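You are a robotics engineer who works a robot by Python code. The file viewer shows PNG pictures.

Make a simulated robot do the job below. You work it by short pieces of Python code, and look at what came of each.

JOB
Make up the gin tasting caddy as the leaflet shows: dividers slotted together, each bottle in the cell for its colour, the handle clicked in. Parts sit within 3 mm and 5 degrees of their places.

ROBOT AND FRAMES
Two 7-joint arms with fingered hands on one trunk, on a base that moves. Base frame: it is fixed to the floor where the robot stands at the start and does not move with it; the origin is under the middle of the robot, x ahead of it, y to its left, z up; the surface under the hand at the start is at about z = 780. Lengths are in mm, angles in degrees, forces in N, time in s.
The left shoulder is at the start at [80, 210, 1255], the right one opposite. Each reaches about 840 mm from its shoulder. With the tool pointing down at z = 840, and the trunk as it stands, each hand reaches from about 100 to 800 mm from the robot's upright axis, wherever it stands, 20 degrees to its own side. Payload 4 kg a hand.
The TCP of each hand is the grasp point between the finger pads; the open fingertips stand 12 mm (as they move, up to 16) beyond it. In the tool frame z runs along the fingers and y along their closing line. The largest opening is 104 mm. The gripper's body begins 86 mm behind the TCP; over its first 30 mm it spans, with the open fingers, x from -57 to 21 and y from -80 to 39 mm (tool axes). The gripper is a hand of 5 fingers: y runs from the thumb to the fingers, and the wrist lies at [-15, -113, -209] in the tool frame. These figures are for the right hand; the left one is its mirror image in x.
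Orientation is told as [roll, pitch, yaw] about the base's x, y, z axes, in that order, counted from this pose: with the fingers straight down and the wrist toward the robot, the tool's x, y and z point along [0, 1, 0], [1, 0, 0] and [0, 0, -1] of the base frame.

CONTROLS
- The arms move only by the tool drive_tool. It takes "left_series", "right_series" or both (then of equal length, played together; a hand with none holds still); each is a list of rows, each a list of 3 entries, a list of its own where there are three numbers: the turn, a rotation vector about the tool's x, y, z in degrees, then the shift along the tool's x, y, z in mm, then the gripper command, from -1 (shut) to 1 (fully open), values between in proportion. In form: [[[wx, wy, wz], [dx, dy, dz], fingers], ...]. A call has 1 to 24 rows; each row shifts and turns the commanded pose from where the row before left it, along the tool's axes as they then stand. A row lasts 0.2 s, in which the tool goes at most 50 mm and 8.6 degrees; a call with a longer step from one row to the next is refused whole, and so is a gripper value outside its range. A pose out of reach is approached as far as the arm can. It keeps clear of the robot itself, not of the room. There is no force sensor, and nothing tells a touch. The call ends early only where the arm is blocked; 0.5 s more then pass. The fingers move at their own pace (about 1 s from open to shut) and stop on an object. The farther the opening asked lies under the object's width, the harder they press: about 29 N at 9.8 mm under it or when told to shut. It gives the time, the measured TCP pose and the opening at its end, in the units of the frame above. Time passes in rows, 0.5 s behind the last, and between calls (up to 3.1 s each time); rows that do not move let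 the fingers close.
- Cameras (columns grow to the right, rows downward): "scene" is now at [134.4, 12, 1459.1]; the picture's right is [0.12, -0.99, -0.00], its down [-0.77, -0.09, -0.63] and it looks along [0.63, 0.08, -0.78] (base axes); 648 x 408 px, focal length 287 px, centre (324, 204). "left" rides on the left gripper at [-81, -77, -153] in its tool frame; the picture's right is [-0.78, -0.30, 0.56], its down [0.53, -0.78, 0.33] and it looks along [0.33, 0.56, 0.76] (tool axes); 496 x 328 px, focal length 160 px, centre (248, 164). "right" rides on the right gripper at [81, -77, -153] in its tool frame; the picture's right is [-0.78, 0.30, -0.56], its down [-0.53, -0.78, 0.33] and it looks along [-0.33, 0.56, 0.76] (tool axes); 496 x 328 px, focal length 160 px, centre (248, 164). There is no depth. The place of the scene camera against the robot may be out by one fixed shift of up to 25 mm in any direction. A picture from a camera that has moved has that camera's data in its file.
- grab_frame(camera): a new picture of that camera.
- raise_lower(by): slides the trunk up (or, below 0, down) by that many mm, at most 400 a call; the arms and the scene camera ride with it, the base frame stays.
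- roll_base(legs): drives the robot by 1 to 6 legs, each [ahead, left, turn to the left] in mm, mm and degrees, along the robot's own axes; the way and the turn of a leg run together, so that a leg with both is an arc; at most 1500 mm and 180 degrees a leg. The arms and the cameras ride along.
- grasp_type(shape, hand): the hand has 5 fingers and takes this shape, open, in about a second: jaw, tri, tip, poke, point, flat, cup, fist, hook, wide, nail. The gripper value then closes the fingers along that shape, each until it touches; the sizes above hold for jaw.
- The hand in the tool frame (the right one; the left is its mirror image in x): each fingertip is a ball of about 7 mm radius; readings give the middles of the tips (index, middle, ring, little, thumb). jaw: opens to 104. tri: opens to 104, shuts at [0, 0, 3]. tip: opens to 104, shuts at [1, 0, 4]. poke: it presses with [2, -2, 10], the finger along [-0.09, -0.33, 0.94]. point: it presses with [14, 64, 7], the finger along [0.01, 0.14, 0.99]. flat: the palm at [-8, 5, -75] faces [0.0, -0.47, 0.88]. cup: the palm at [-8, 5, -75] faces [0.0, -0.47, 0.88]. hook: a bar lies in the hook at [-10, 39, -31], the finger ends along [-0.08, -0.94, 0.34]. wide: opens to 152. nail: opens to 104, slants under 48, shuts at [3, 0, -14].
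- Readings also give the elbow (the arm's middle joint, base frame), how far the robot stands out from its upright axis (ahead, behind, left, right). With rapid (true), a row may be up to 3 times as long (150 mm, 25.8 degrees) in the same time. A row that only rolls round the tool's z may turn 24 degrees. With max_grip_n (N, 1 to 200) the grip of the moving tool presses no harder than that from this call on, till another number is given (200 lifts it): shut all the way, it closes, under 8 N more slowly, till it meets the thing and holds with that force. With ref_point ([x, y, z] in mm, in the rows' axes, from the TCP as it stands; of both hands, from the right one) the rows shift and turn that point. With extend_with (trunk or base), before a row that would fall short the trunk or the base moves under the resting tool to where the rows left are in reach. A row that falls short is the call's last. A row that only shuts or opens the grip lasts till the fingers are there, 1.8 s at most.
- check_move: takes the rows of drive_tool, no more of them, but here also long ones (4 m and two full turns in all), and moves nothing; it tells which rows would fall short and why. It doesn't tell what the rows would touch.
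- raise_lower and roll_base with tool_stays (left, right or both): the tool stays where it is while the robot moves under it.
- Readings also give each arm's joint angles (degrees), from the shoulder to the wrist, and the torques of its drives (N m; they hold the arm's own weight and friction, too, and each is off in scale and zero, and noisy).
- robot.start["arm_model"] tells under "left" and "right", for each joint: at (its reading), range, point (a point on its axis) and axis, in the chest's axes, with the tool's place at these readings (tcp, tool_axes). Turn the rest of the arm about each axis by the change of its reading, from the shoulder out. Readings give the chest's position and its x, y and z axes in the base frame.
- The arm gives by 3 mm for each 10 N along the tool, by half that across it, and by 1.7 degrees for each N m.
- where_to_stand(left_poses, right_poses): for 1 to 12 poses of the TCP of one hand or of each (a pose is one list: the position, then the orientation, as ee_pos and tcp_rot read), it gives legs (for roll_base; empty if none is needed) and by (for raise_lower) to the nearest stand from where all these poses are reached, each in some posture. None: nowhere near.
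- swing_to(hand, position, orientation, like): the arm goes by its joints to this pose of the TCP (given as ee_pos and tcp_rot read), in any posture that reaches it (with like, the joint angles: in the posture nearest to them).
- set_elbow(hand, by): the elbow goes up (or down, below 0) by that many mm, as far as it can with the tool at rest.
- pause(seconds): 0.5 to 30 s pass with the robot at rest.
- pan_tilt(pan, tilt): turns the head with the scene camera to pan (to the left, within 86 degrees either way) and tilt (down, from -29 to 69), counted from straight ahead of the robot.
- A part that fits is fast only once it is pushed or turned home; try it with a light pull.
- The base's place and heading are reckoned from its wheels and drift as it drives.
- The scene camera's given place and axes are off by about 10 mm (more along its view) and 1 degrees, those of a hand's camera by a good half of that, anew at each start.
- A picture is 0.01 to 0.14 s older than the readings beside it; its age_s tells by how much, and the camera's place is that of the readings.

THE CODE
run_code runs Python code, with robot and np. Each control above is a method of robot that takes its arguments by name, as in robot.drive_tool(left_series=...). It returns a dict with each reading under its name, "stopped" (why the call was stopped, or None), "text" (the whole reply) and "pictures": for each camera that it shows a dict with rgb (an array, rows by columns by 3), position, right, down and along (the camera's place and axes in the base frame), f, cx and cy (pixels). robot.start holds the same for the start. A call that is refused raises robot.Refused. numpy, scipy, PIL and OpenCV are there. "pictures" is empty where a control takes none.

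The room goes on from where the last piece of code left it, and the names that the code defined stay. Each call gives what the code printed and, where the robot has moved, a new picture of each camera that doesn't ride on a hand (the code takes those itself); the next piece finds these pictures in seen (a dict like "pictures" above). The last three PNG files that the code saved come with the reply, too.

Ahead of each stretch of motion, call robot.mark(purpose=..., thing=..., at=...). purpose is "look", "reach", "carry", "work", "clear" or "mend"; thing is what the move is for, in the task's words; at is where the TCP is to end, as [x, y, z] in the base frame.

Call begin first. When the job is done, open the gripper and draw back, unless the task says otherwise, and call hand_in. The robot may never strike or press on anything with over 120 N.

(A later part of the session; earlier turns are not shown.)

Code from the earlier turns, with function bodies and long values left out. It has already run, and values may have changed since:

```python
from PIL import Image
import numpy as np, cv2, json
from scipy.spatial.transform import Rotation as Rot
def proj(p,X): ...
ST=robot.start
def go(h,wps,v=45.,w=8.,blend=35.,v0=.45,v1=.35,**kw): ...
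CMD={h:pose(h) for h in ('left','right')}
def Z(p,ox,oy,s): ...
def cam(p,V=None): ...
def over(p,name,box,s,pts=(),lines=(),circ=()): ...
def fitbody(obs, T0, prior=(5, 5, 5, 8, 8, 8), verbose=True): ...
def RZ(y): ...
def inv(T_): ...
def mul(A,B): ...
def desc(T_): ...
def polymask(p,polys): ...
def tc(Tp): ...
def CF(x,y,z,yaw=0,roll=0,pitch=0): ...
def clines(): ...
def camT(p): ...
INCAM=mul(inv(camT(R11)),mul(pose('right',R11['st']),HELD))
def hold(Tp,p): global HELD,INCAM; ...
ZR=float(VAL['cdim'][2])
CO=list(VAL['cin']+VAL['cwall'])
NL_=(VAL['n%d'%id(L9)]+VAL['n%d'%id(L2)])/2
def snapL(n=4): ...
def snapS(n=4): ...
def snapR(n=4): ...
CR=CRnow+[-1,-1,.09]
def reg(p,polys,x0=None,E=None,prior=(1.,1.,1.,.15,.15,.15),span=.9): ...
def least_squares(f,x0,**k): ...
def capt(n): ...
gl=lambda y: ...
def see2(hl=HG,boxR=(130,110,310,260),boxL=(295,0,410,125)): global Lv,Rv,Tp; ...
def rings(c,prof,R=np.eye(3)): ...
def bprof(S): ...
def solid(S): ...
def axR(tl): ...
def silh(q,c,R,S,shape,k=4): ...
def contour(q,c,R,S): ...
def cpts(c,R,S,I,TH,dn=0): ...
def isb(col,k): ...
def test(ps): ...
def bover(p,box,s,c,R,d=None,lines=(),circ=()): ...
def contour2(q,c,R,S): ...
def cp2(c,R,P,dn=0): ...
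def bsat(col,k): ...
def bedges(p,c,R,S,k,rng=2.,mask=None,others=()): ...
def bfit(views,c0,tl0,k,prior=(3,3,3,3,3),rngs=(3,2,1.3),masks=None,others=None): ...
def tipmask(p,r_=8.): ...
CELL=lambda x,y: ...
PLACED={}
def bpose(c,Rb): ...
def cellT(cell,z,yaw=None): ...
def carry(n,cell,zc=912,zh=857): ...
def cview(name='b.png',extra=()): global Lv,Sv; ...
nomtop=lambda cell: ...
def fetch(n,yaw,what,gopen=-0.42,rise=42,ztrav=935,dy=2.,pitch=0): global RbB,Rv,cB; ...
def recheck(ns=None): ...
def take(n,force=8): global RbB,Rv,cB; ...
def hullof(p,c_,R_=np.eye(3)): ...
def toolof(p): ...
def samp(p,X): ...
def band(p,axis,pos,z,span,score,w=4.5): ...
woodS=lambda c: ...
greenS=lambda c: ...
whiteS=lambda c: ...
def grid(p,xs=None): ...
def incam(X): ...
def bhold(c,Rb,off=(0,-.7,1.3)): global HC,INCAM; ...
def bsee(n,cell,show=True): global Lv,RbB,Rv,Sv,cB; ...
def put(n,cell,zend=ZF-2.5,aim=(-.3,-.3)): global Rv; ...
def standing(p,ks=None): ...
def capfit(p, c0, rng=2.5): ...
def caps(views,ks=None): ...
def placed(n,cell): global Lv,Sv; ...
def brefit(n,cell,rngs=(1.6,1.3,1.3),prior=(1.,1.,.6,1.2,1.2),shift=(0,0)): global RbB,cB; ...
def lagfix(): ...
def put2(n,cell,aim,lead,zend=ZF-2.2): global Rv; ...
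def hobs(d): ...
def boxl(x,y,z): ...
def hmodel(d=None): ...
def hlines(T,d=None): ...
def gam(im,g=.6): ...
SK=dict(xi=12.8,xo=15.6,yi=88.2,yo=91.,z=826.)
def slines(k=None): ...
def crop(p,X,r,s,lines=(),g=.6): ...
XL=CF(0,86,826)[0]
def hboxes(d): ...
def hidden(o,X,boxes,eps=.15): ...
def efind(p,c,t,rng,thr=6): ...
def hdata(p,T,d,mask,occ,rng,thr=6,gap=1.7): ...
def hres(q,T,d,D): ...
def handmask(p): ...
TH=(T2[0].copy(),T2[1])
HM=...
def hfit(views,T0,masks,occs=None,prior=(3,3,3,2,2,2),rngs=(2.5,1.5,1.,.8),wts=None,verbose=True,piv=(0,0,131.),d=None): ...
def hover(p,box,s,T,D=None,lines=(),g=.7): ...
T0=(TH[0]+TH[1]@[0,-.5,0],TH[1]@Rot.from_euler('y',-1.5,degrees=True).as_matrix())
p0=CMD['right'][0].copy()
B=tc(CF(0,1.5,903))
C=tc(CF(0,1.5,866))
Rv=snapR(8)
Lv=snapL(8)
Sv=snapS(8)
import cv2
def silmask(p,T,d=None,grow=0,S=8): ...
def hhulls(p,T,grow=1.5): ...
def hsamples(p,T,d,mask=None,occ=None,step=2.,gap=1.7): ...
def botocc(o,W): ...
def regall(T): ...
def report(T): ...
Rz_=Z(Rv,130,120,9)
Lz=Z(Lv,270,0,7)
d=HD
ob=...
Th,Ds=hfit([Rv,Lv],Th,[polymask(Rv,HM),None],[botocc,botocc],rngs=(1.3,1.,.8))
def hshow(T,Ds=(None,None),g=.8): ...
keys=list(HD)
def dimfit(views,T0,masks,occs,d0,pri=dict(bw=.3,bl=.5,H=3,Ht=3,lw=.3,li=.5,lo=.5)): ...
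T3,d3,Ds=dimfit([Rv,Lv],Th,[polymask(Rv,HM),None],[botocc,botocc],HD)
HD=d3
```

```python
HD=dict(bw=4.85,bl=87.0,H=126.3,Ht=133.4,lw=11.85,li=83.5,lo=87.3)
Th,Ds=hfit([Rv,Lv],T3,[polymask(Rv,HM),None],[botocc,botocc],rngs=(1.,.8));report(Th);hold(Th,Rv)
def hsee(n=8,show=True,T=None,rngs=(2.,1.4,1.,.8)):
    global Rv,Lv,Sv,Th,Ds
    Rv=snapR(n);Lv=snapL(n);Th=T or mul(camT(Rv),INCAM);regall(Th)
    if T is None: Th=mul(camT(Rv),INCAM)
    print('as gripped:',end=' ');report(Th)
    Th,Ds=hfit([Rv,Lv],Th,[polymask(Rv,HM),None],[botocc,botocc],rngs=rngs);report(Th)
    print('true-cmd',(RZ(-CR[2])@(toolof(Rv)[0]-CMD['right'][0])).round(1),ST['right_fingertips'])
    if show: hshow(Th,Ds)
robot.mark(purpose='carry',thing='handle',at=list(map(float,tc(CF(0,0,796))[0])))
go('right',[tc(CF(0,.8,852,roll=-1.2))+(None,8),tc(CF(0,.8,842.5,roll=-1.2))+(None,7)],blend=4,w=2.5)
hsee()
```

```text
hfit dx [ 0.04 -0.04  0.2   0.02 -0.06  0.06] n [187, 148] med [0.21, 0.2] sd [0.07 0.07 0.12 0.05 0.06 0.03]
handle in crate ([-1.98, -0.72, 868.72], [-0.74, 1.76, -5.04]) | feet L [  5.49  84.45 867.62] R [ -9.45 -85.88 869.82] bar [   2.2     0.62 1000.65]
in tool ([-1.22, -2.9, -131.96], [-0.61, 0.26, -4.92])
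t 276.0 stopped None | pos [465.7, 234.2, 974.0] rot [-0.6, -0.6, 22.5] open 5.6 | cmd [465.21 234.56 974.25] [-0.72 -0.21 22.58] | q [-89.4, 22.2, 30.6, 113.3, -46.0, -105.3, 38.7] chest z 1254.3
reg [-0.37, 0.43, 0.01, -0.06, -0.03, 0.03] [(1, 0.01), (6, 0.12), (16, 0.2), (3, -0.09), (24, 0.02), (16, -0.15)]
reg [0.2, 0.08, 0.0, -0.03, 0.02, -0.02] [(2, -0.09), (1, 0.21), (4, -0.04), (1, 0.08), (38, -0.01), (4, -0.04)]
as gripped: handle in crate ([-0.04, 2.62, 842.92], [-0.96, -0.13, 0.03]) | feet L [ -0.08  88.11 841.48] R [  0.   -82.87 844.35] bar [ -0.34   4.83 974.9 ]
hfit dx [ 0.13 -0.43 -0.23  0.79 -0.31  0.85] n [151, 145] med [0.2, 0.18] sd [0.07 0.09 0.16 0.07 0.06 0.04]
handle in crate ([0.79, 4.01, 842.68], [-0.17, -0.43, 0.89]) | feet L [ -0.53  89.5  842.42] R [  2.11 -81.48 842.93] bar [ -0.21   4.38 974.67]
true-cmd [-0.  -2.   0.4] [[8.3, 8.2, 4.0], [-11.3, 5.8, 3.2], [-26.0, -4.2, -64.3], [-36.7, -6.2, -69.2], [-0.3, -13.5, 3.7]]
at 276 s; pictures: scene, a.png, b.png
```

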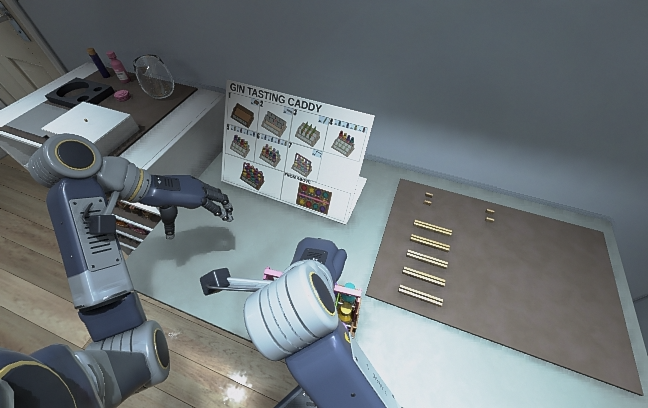

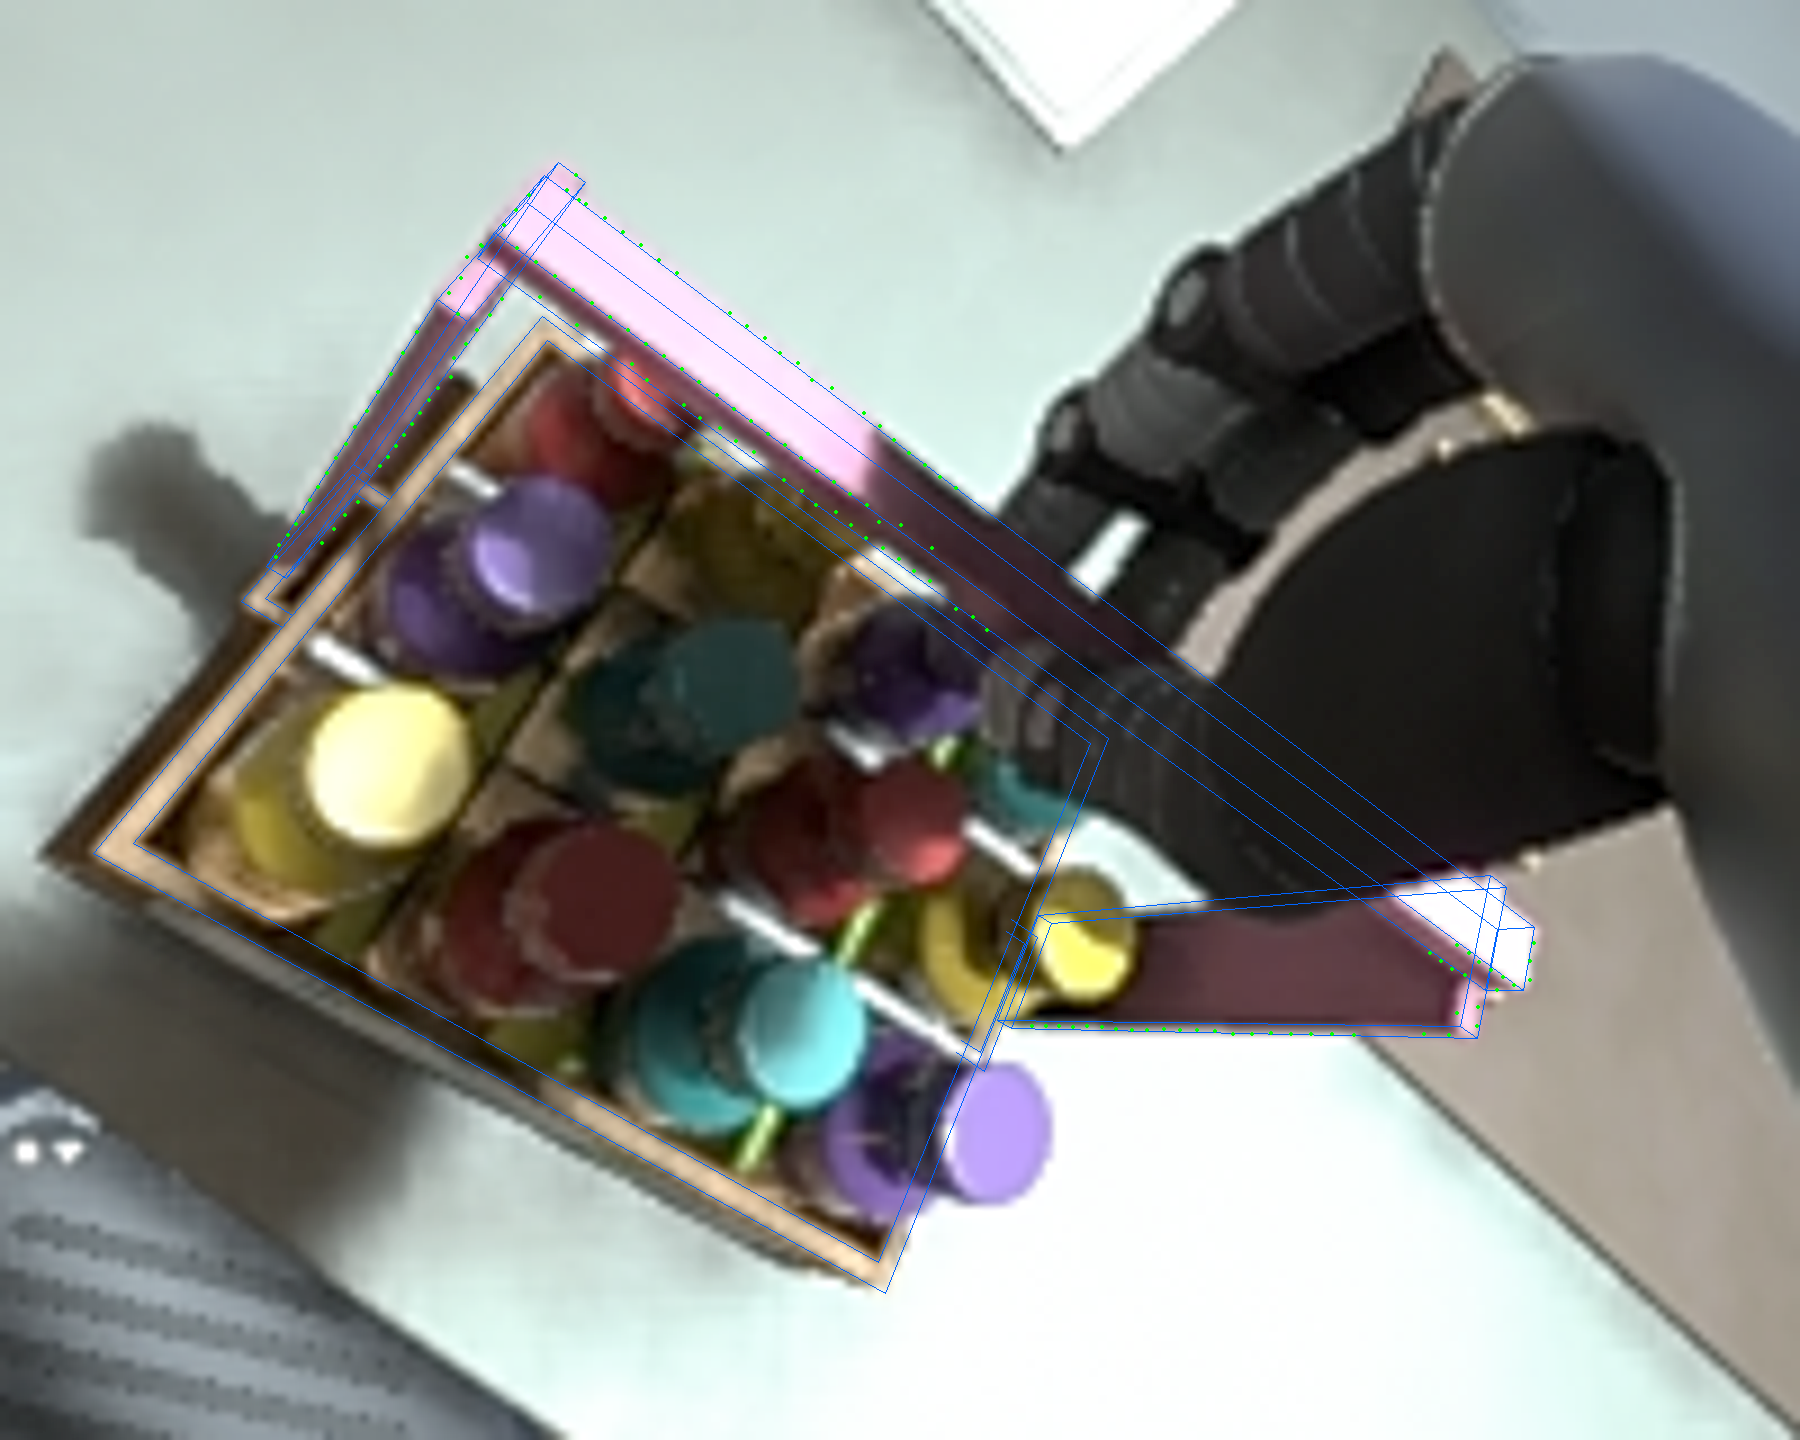

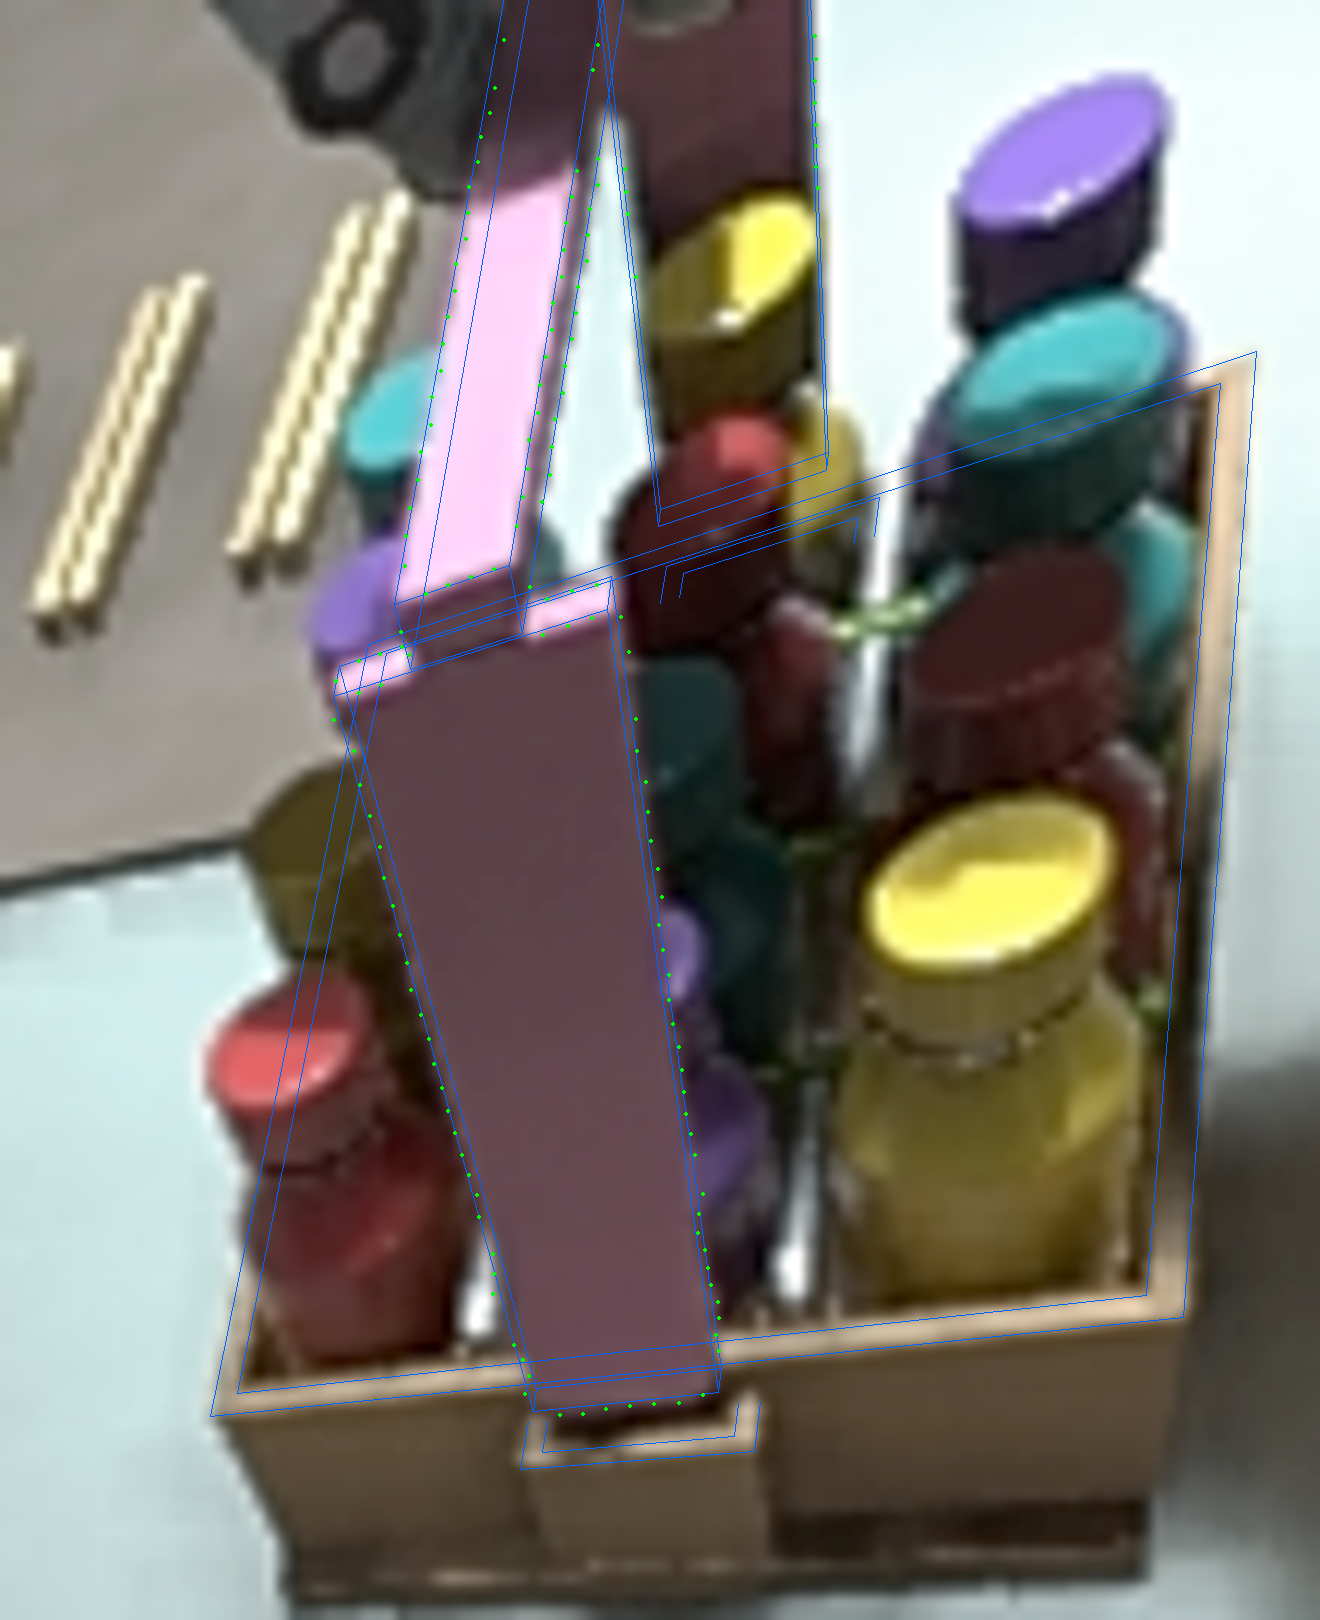

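```python
hold(Th,Rv);R_a=Rv
hsee(12,show=False);Sv=snapS(12)
A=hover(Sv,(325,275,375,350),20,Th,lines=slines()+clines());B=gam(over(Sv,None,(325,275,375,350),20),.8)
Image.fromarray(np.hstack([np.array(B),np.array(A)])).save('a.png')
A=hover(Rv,(150,135,200,200),20,Th,Ds[0],lines=slines()+clines());B=gam(over(Rv,None,(150,135,200,200),20),.7)
Image.fromarray(np.hstack([np.array(B),np.array(A)])).save('b.png')
Image.fromarray(np.uint8(np.clip(128+3*(Rv['rgb'].astype(float)-R_a['rgb']),0,255))).crop((130,120,330,280)).resize((1400,1120),Image.BICUBIC).save('c.png')
```

```text
in tool ([-2.66, -1.8, -131.33], [0.38, 0.21, -4.2])
reg [-0.37, 0.42, 0.02, -0.06, -0.03, 0.04] [(1, 0.01), (6, 0.13), (17, 0.2), (3, -0.09), (24, 0.02), (17, -0.2)]
reg [0.23, 0.06, 0.03, -0.04, 0.02, -0.02] [(2, -0.08), (1, 0.19), (4, -0.08), (1, 0.02), (38, -0.01), (4, -0.05)]
as gripped: handle in crate ([0.8, 3.99, 842.67], [-0.17, -0.43, 0.88]) | feet L [ -0.51  89.48 842.42] R [  2.1  -81.5  842.93] bar [ -0.21   4.37 974.67]
hfit dx [ 0.    0.01 -0.01 -0.01 -0.    0.02] n [149, 142] med [0.22, 0.19] sd [0.07 0.09 0.16 0.07 0.06 0.04]
handle in crate ([0.8, 3.98, 842.67], [-0.18, -0.43, 0.9]) | feet L [ -0.54  89.47 842.39] R [  2.14 -81.51 842.94] bar [ -0.2    4.39 974.66]
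true-cmd [-0.  -2.   0.4] [[8.3, 8.2, 4.0], [-11.3, 5.8, 3.2], [-26.0, -4.2, -64.3], [-36.7, -6.2, -69.2], [-0.3, -13.5, 3.7]]
at 276 s; pictures: a.png, b.png, c.png
```

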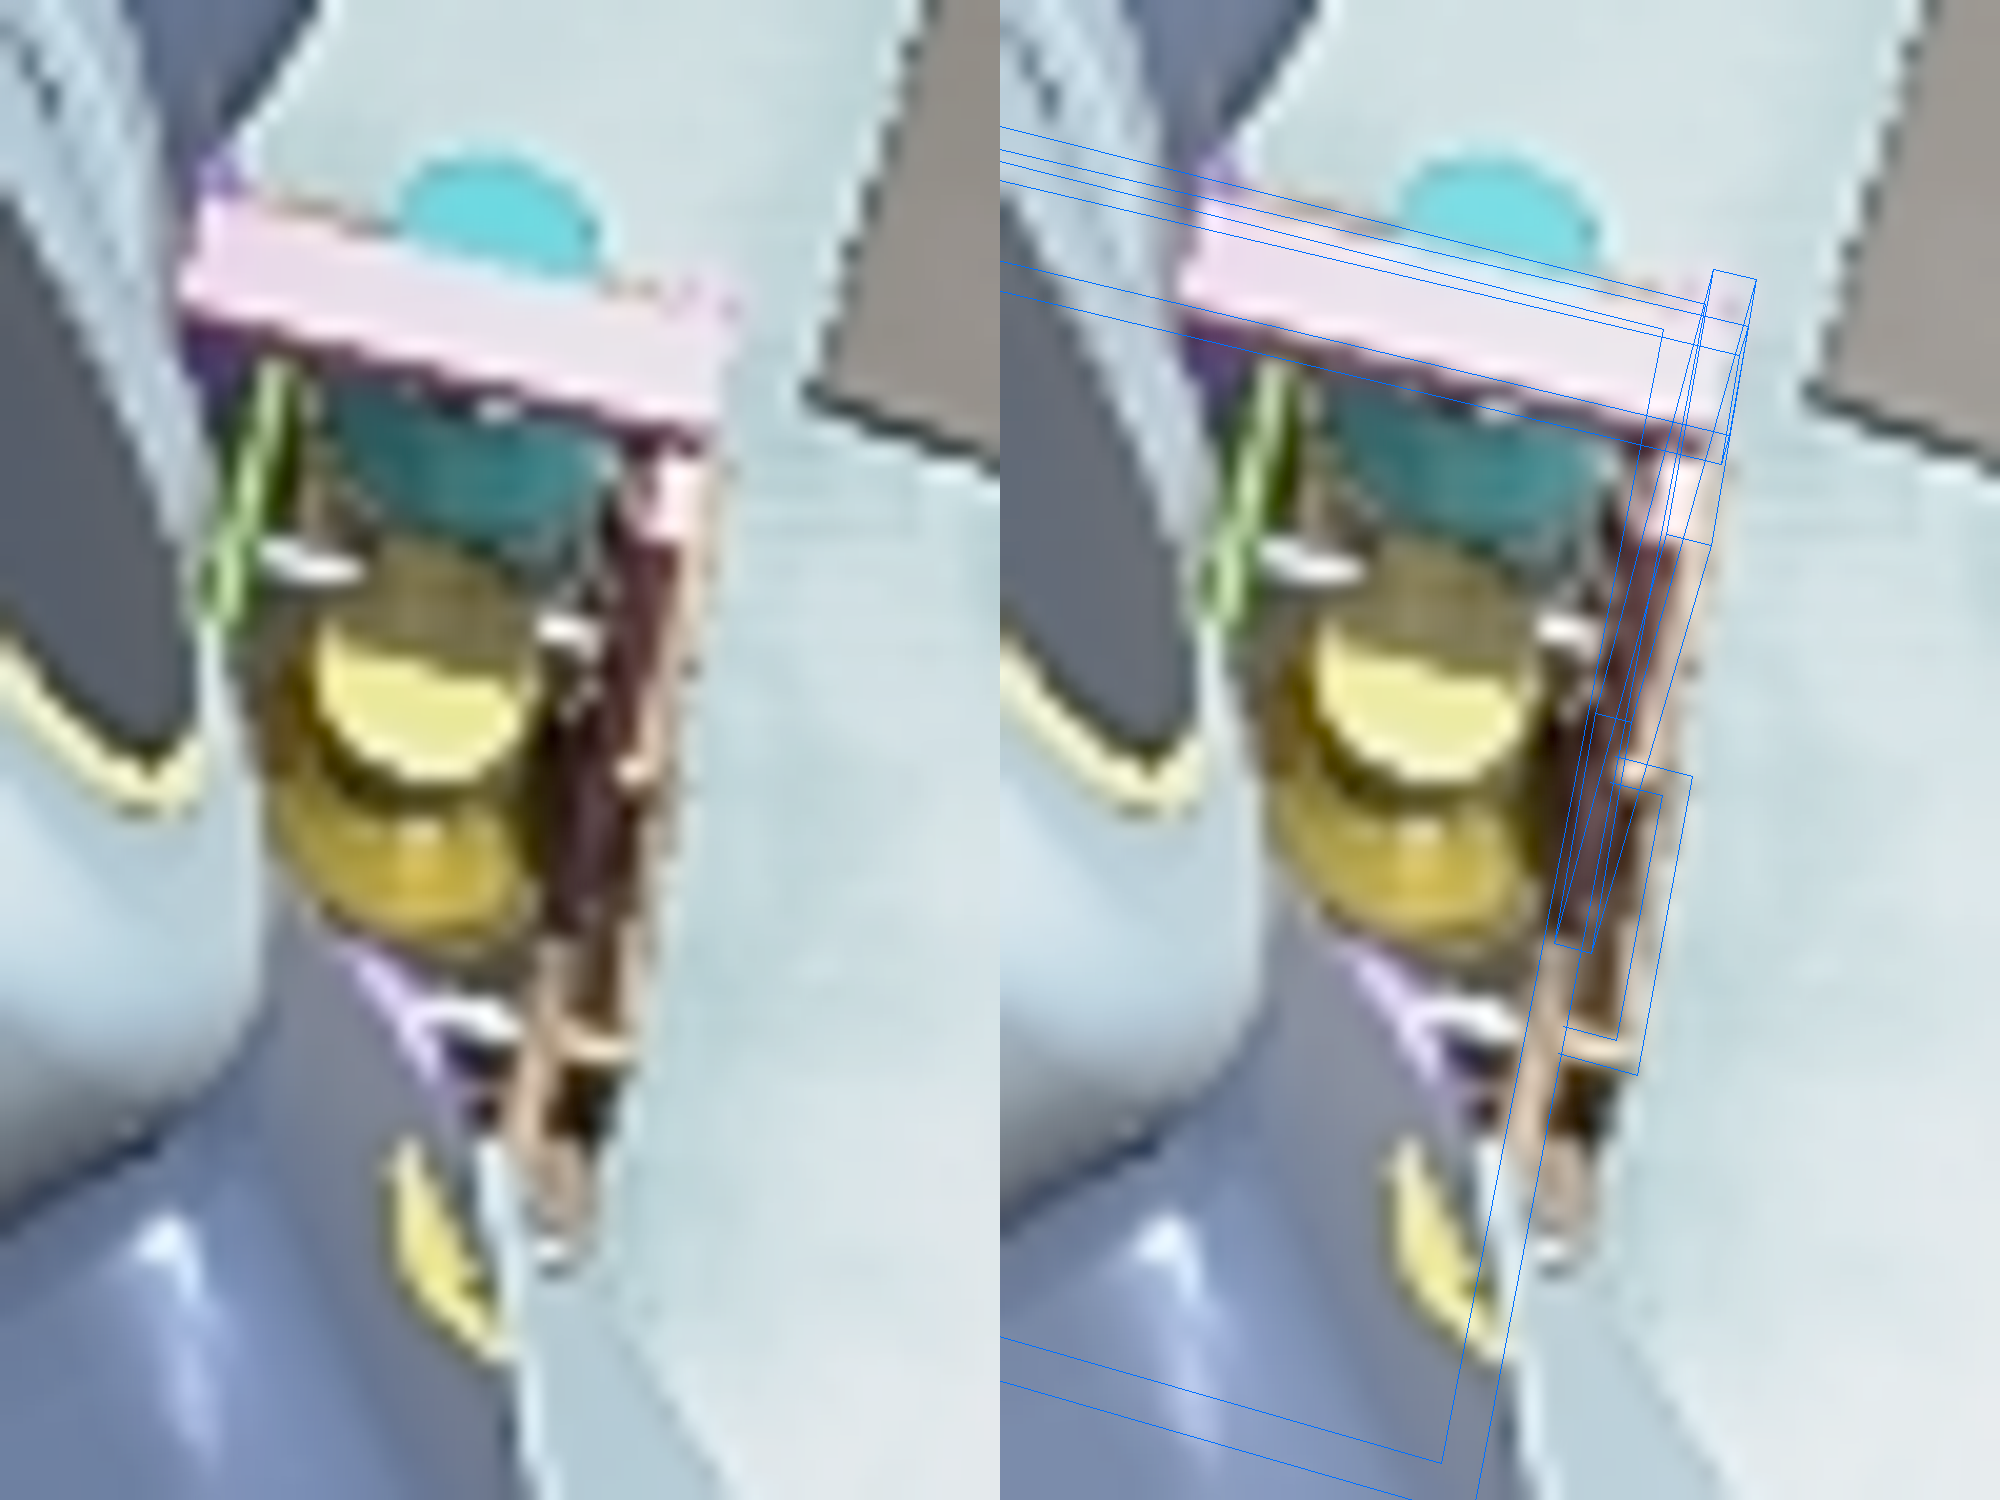

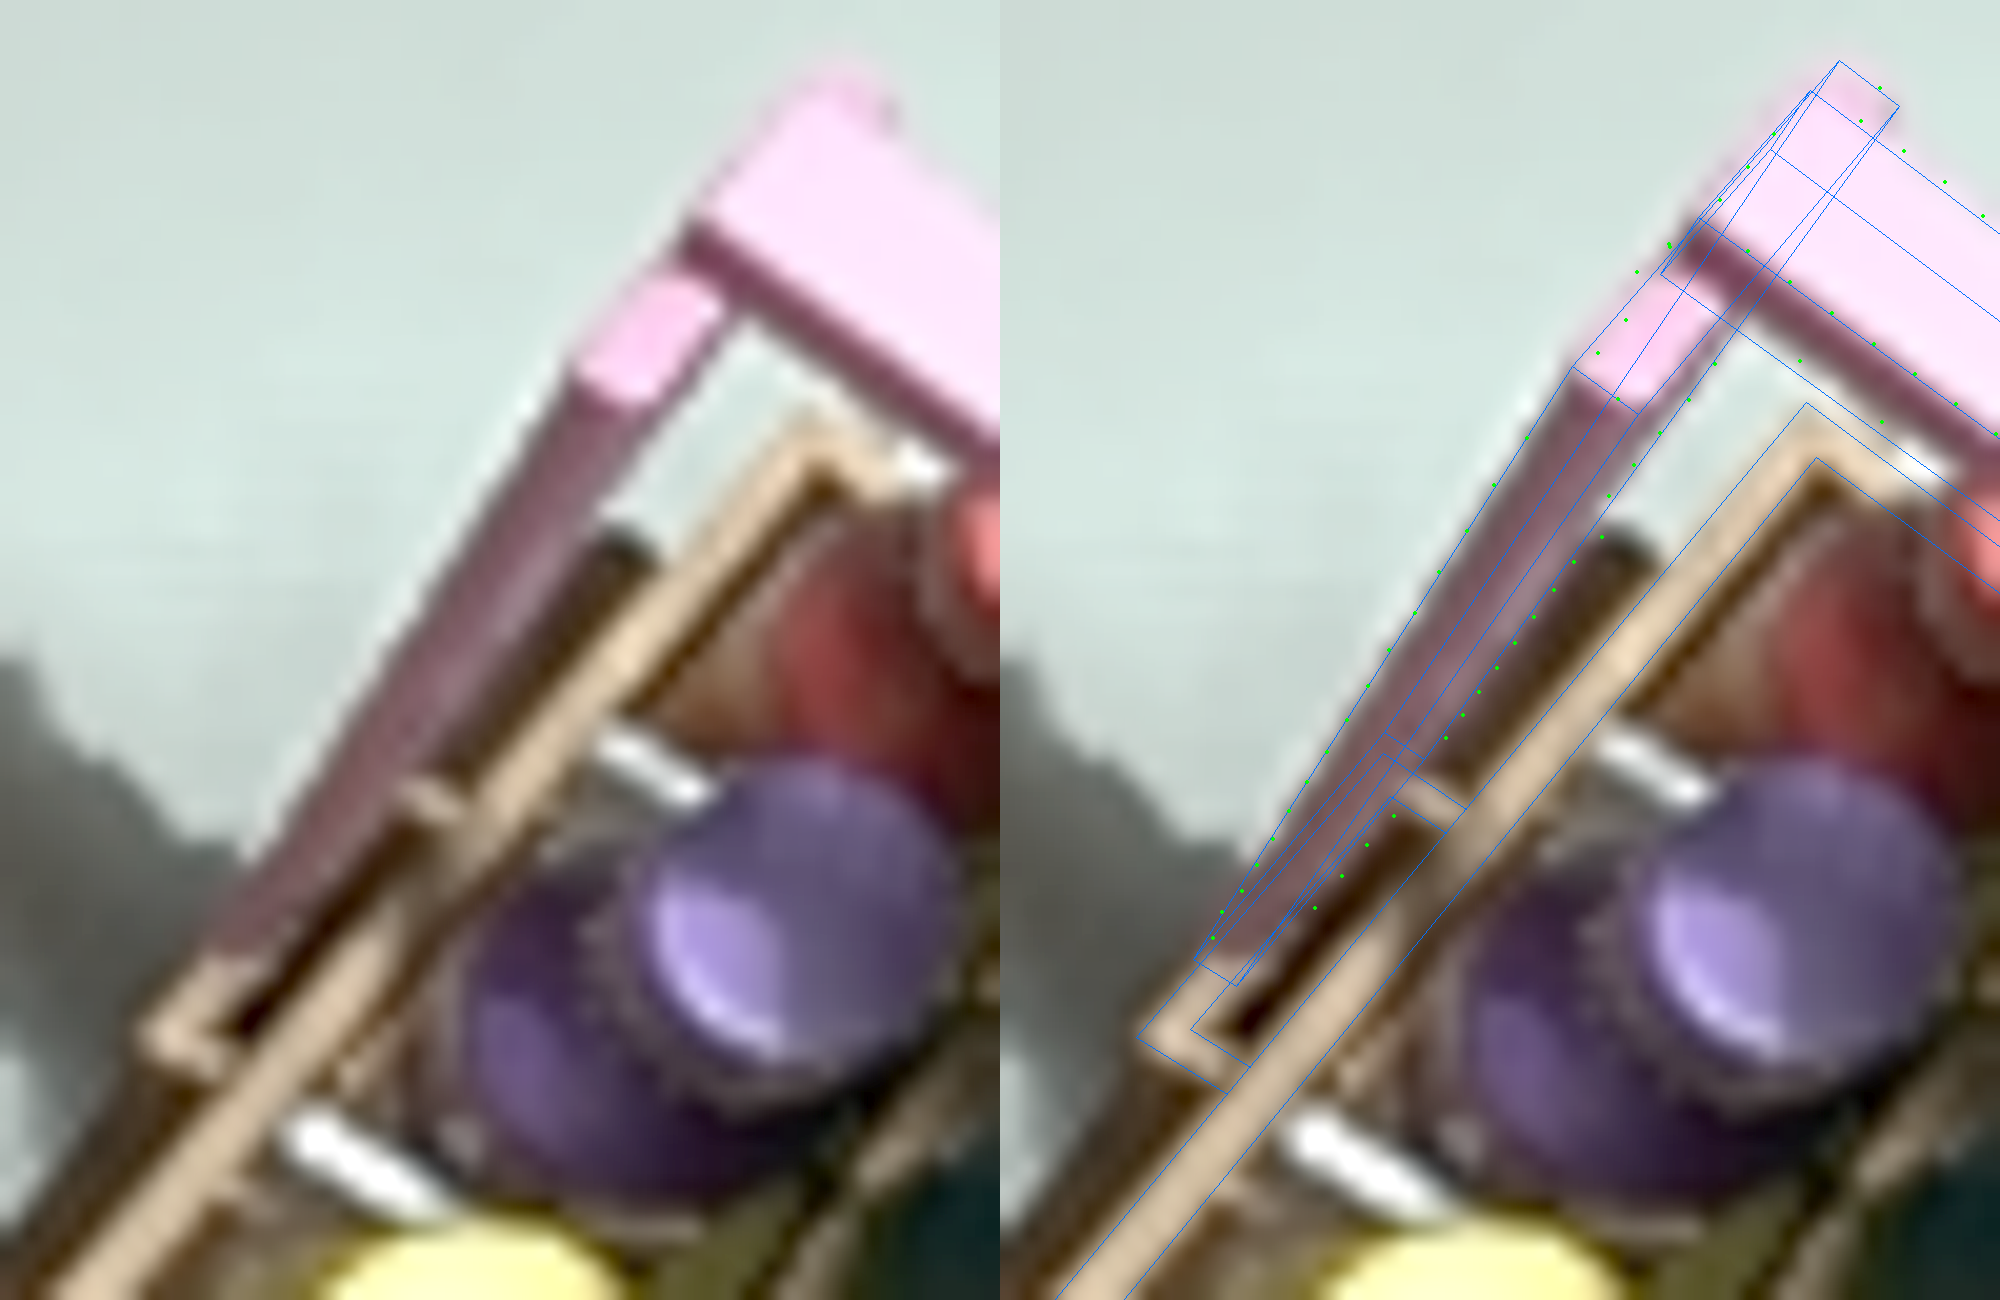

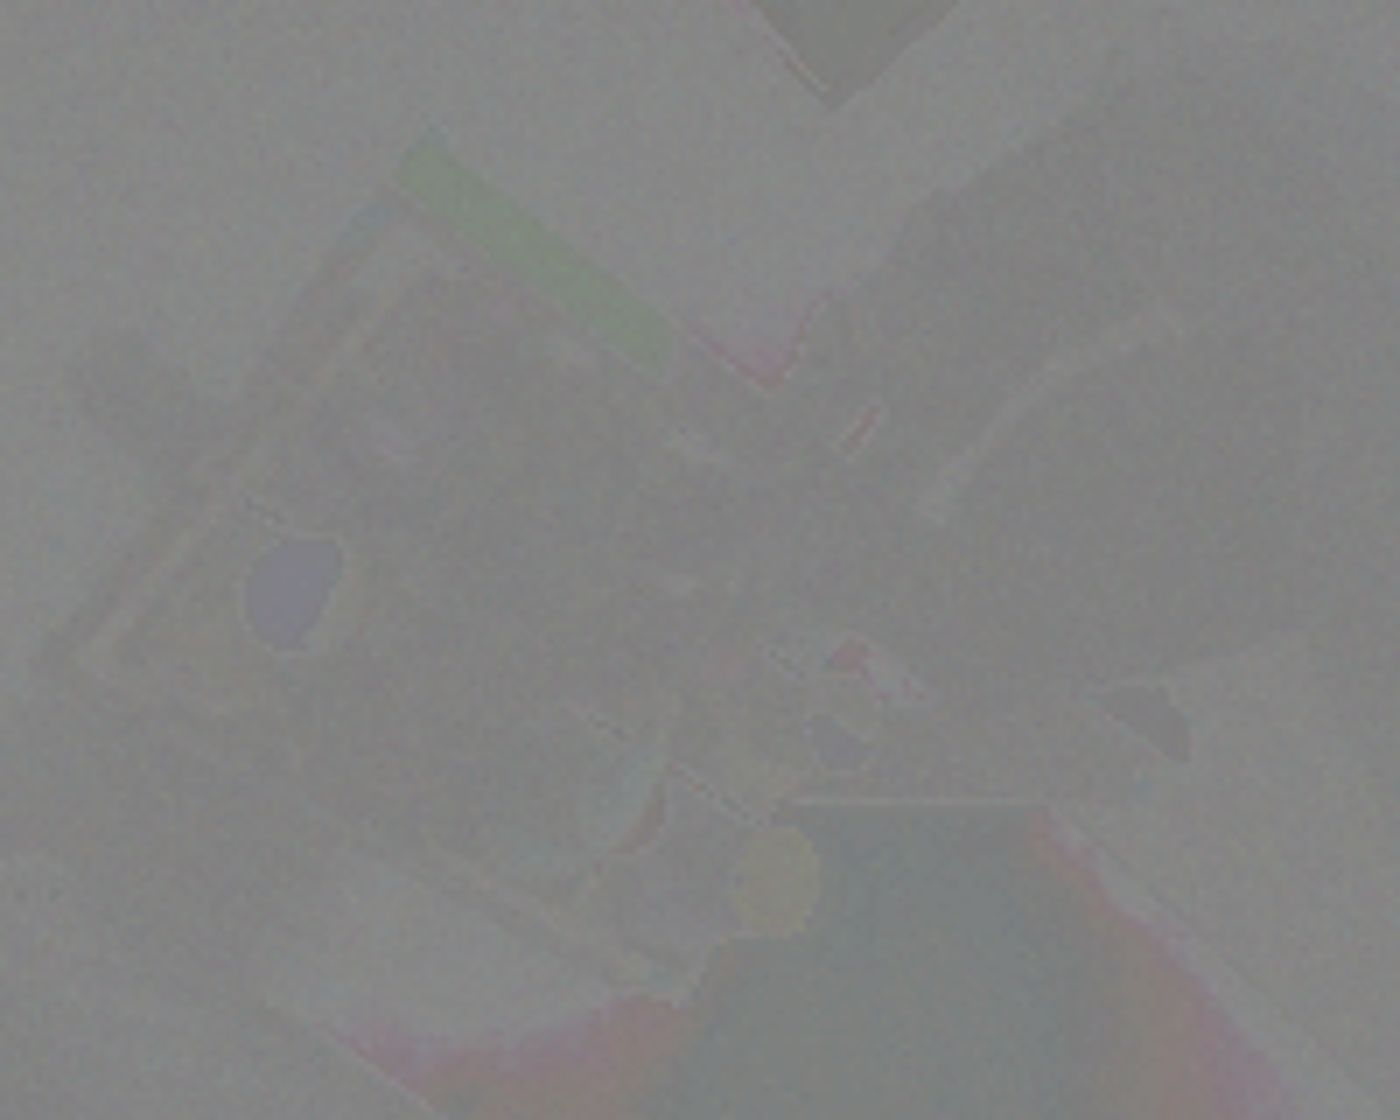

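```python
hold(Th,Rv)
go('right',[tc(CF(0,1.8,837.2,roll=-1.8))+(None,4),tc(CF(0,-2.0,836.2,roll=-1.8))+(None,3),tc(CF(0,-1.6,830,roll=0))+(None,3.5)],blend=1,w=1.2,v0=.7,v1=.5)
hsee(10)
Sv=snapS(8)
def hzoom(name='c.png'):
    A=hover(Sv,(328,290,368,350),14,Th,lines=slines()+clines());B=gam(over(Sv,None,(328,290,368,350),14),.7)
    u=proj(cam(Rv),[XL])[0].astype(int);bx=(u[0]-15,u[1]-25,u[0]+20,u[1]+15);C=gam(over(Rv,None,bx,21),.7)
    Image.fromarray(np.hstack([np.array(B),np.array(A),np.array(C)])).save(name)
hzoom()
```

```text
in tool ([-2.66, -1.83, -131.34], [0.37, 0.21, -4.19])
t 277.5 stopped None | pos [468.3, 227.4, 963.6] rot [-0.4, 0.1, 21.6] open 5.2 | cmd [467.25 228.9  961.58] [-0.5   0.21 21.68] | q [-89.6, 19.9, 31.3, 113.3, -44.4, -104.7, 40.8] chest z 1254.3
reg [0.06, -0.16, 0.05, -0.02, 0.03, 0.07] [(1, -0.24), (11, 0.17), (12, 0.25), (2, 0.21), (34, -0.1), (17, -0.1)]
reg [0.12, 0.05, 0.07, -0.0, 0.02, 0.01] [(2, -0.2), (1, 0.2), (3, 0.01), (1, 0.01), (39, -0.0), (4, -0.05)]
as gripped: handle in crate ([-0.18, -1.72, 830.92], [-0.08, 0.14, -0.02]) | feet L [ -0.15  83.78 830.8 ] R [ -0.21 -87.22 831.04] bar [  0.15  -1.54 962.92]
hfit dx [ 0.17  0.3  -0.27  0.45 -0.09  2.41] n [151, 114] med [0.19, 0.17] sd [0.08 0.08 0.15 0.06 0.07 0.04]
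handle in crate ([0.17, -0.4, 830.65], [0.37, 0.05, 2.39]) | feet L [ -3.4   85.02 831.2 ] R [  3.74 -85.82 830.1 ] bar [  0.32  -1.25 962.65]
true-cmd [ 0.1 -1.9  1.3] [[8.8, 6.9, 3.5], [-7.8, 5.8, 3.5], [-26.0, -4.2, -64.3], [-36.7, -6.2, -69.2], [-0.3, -13.5, 3.7]]
at 278 s; pictures: scene, a.png, b.png, c.png
```

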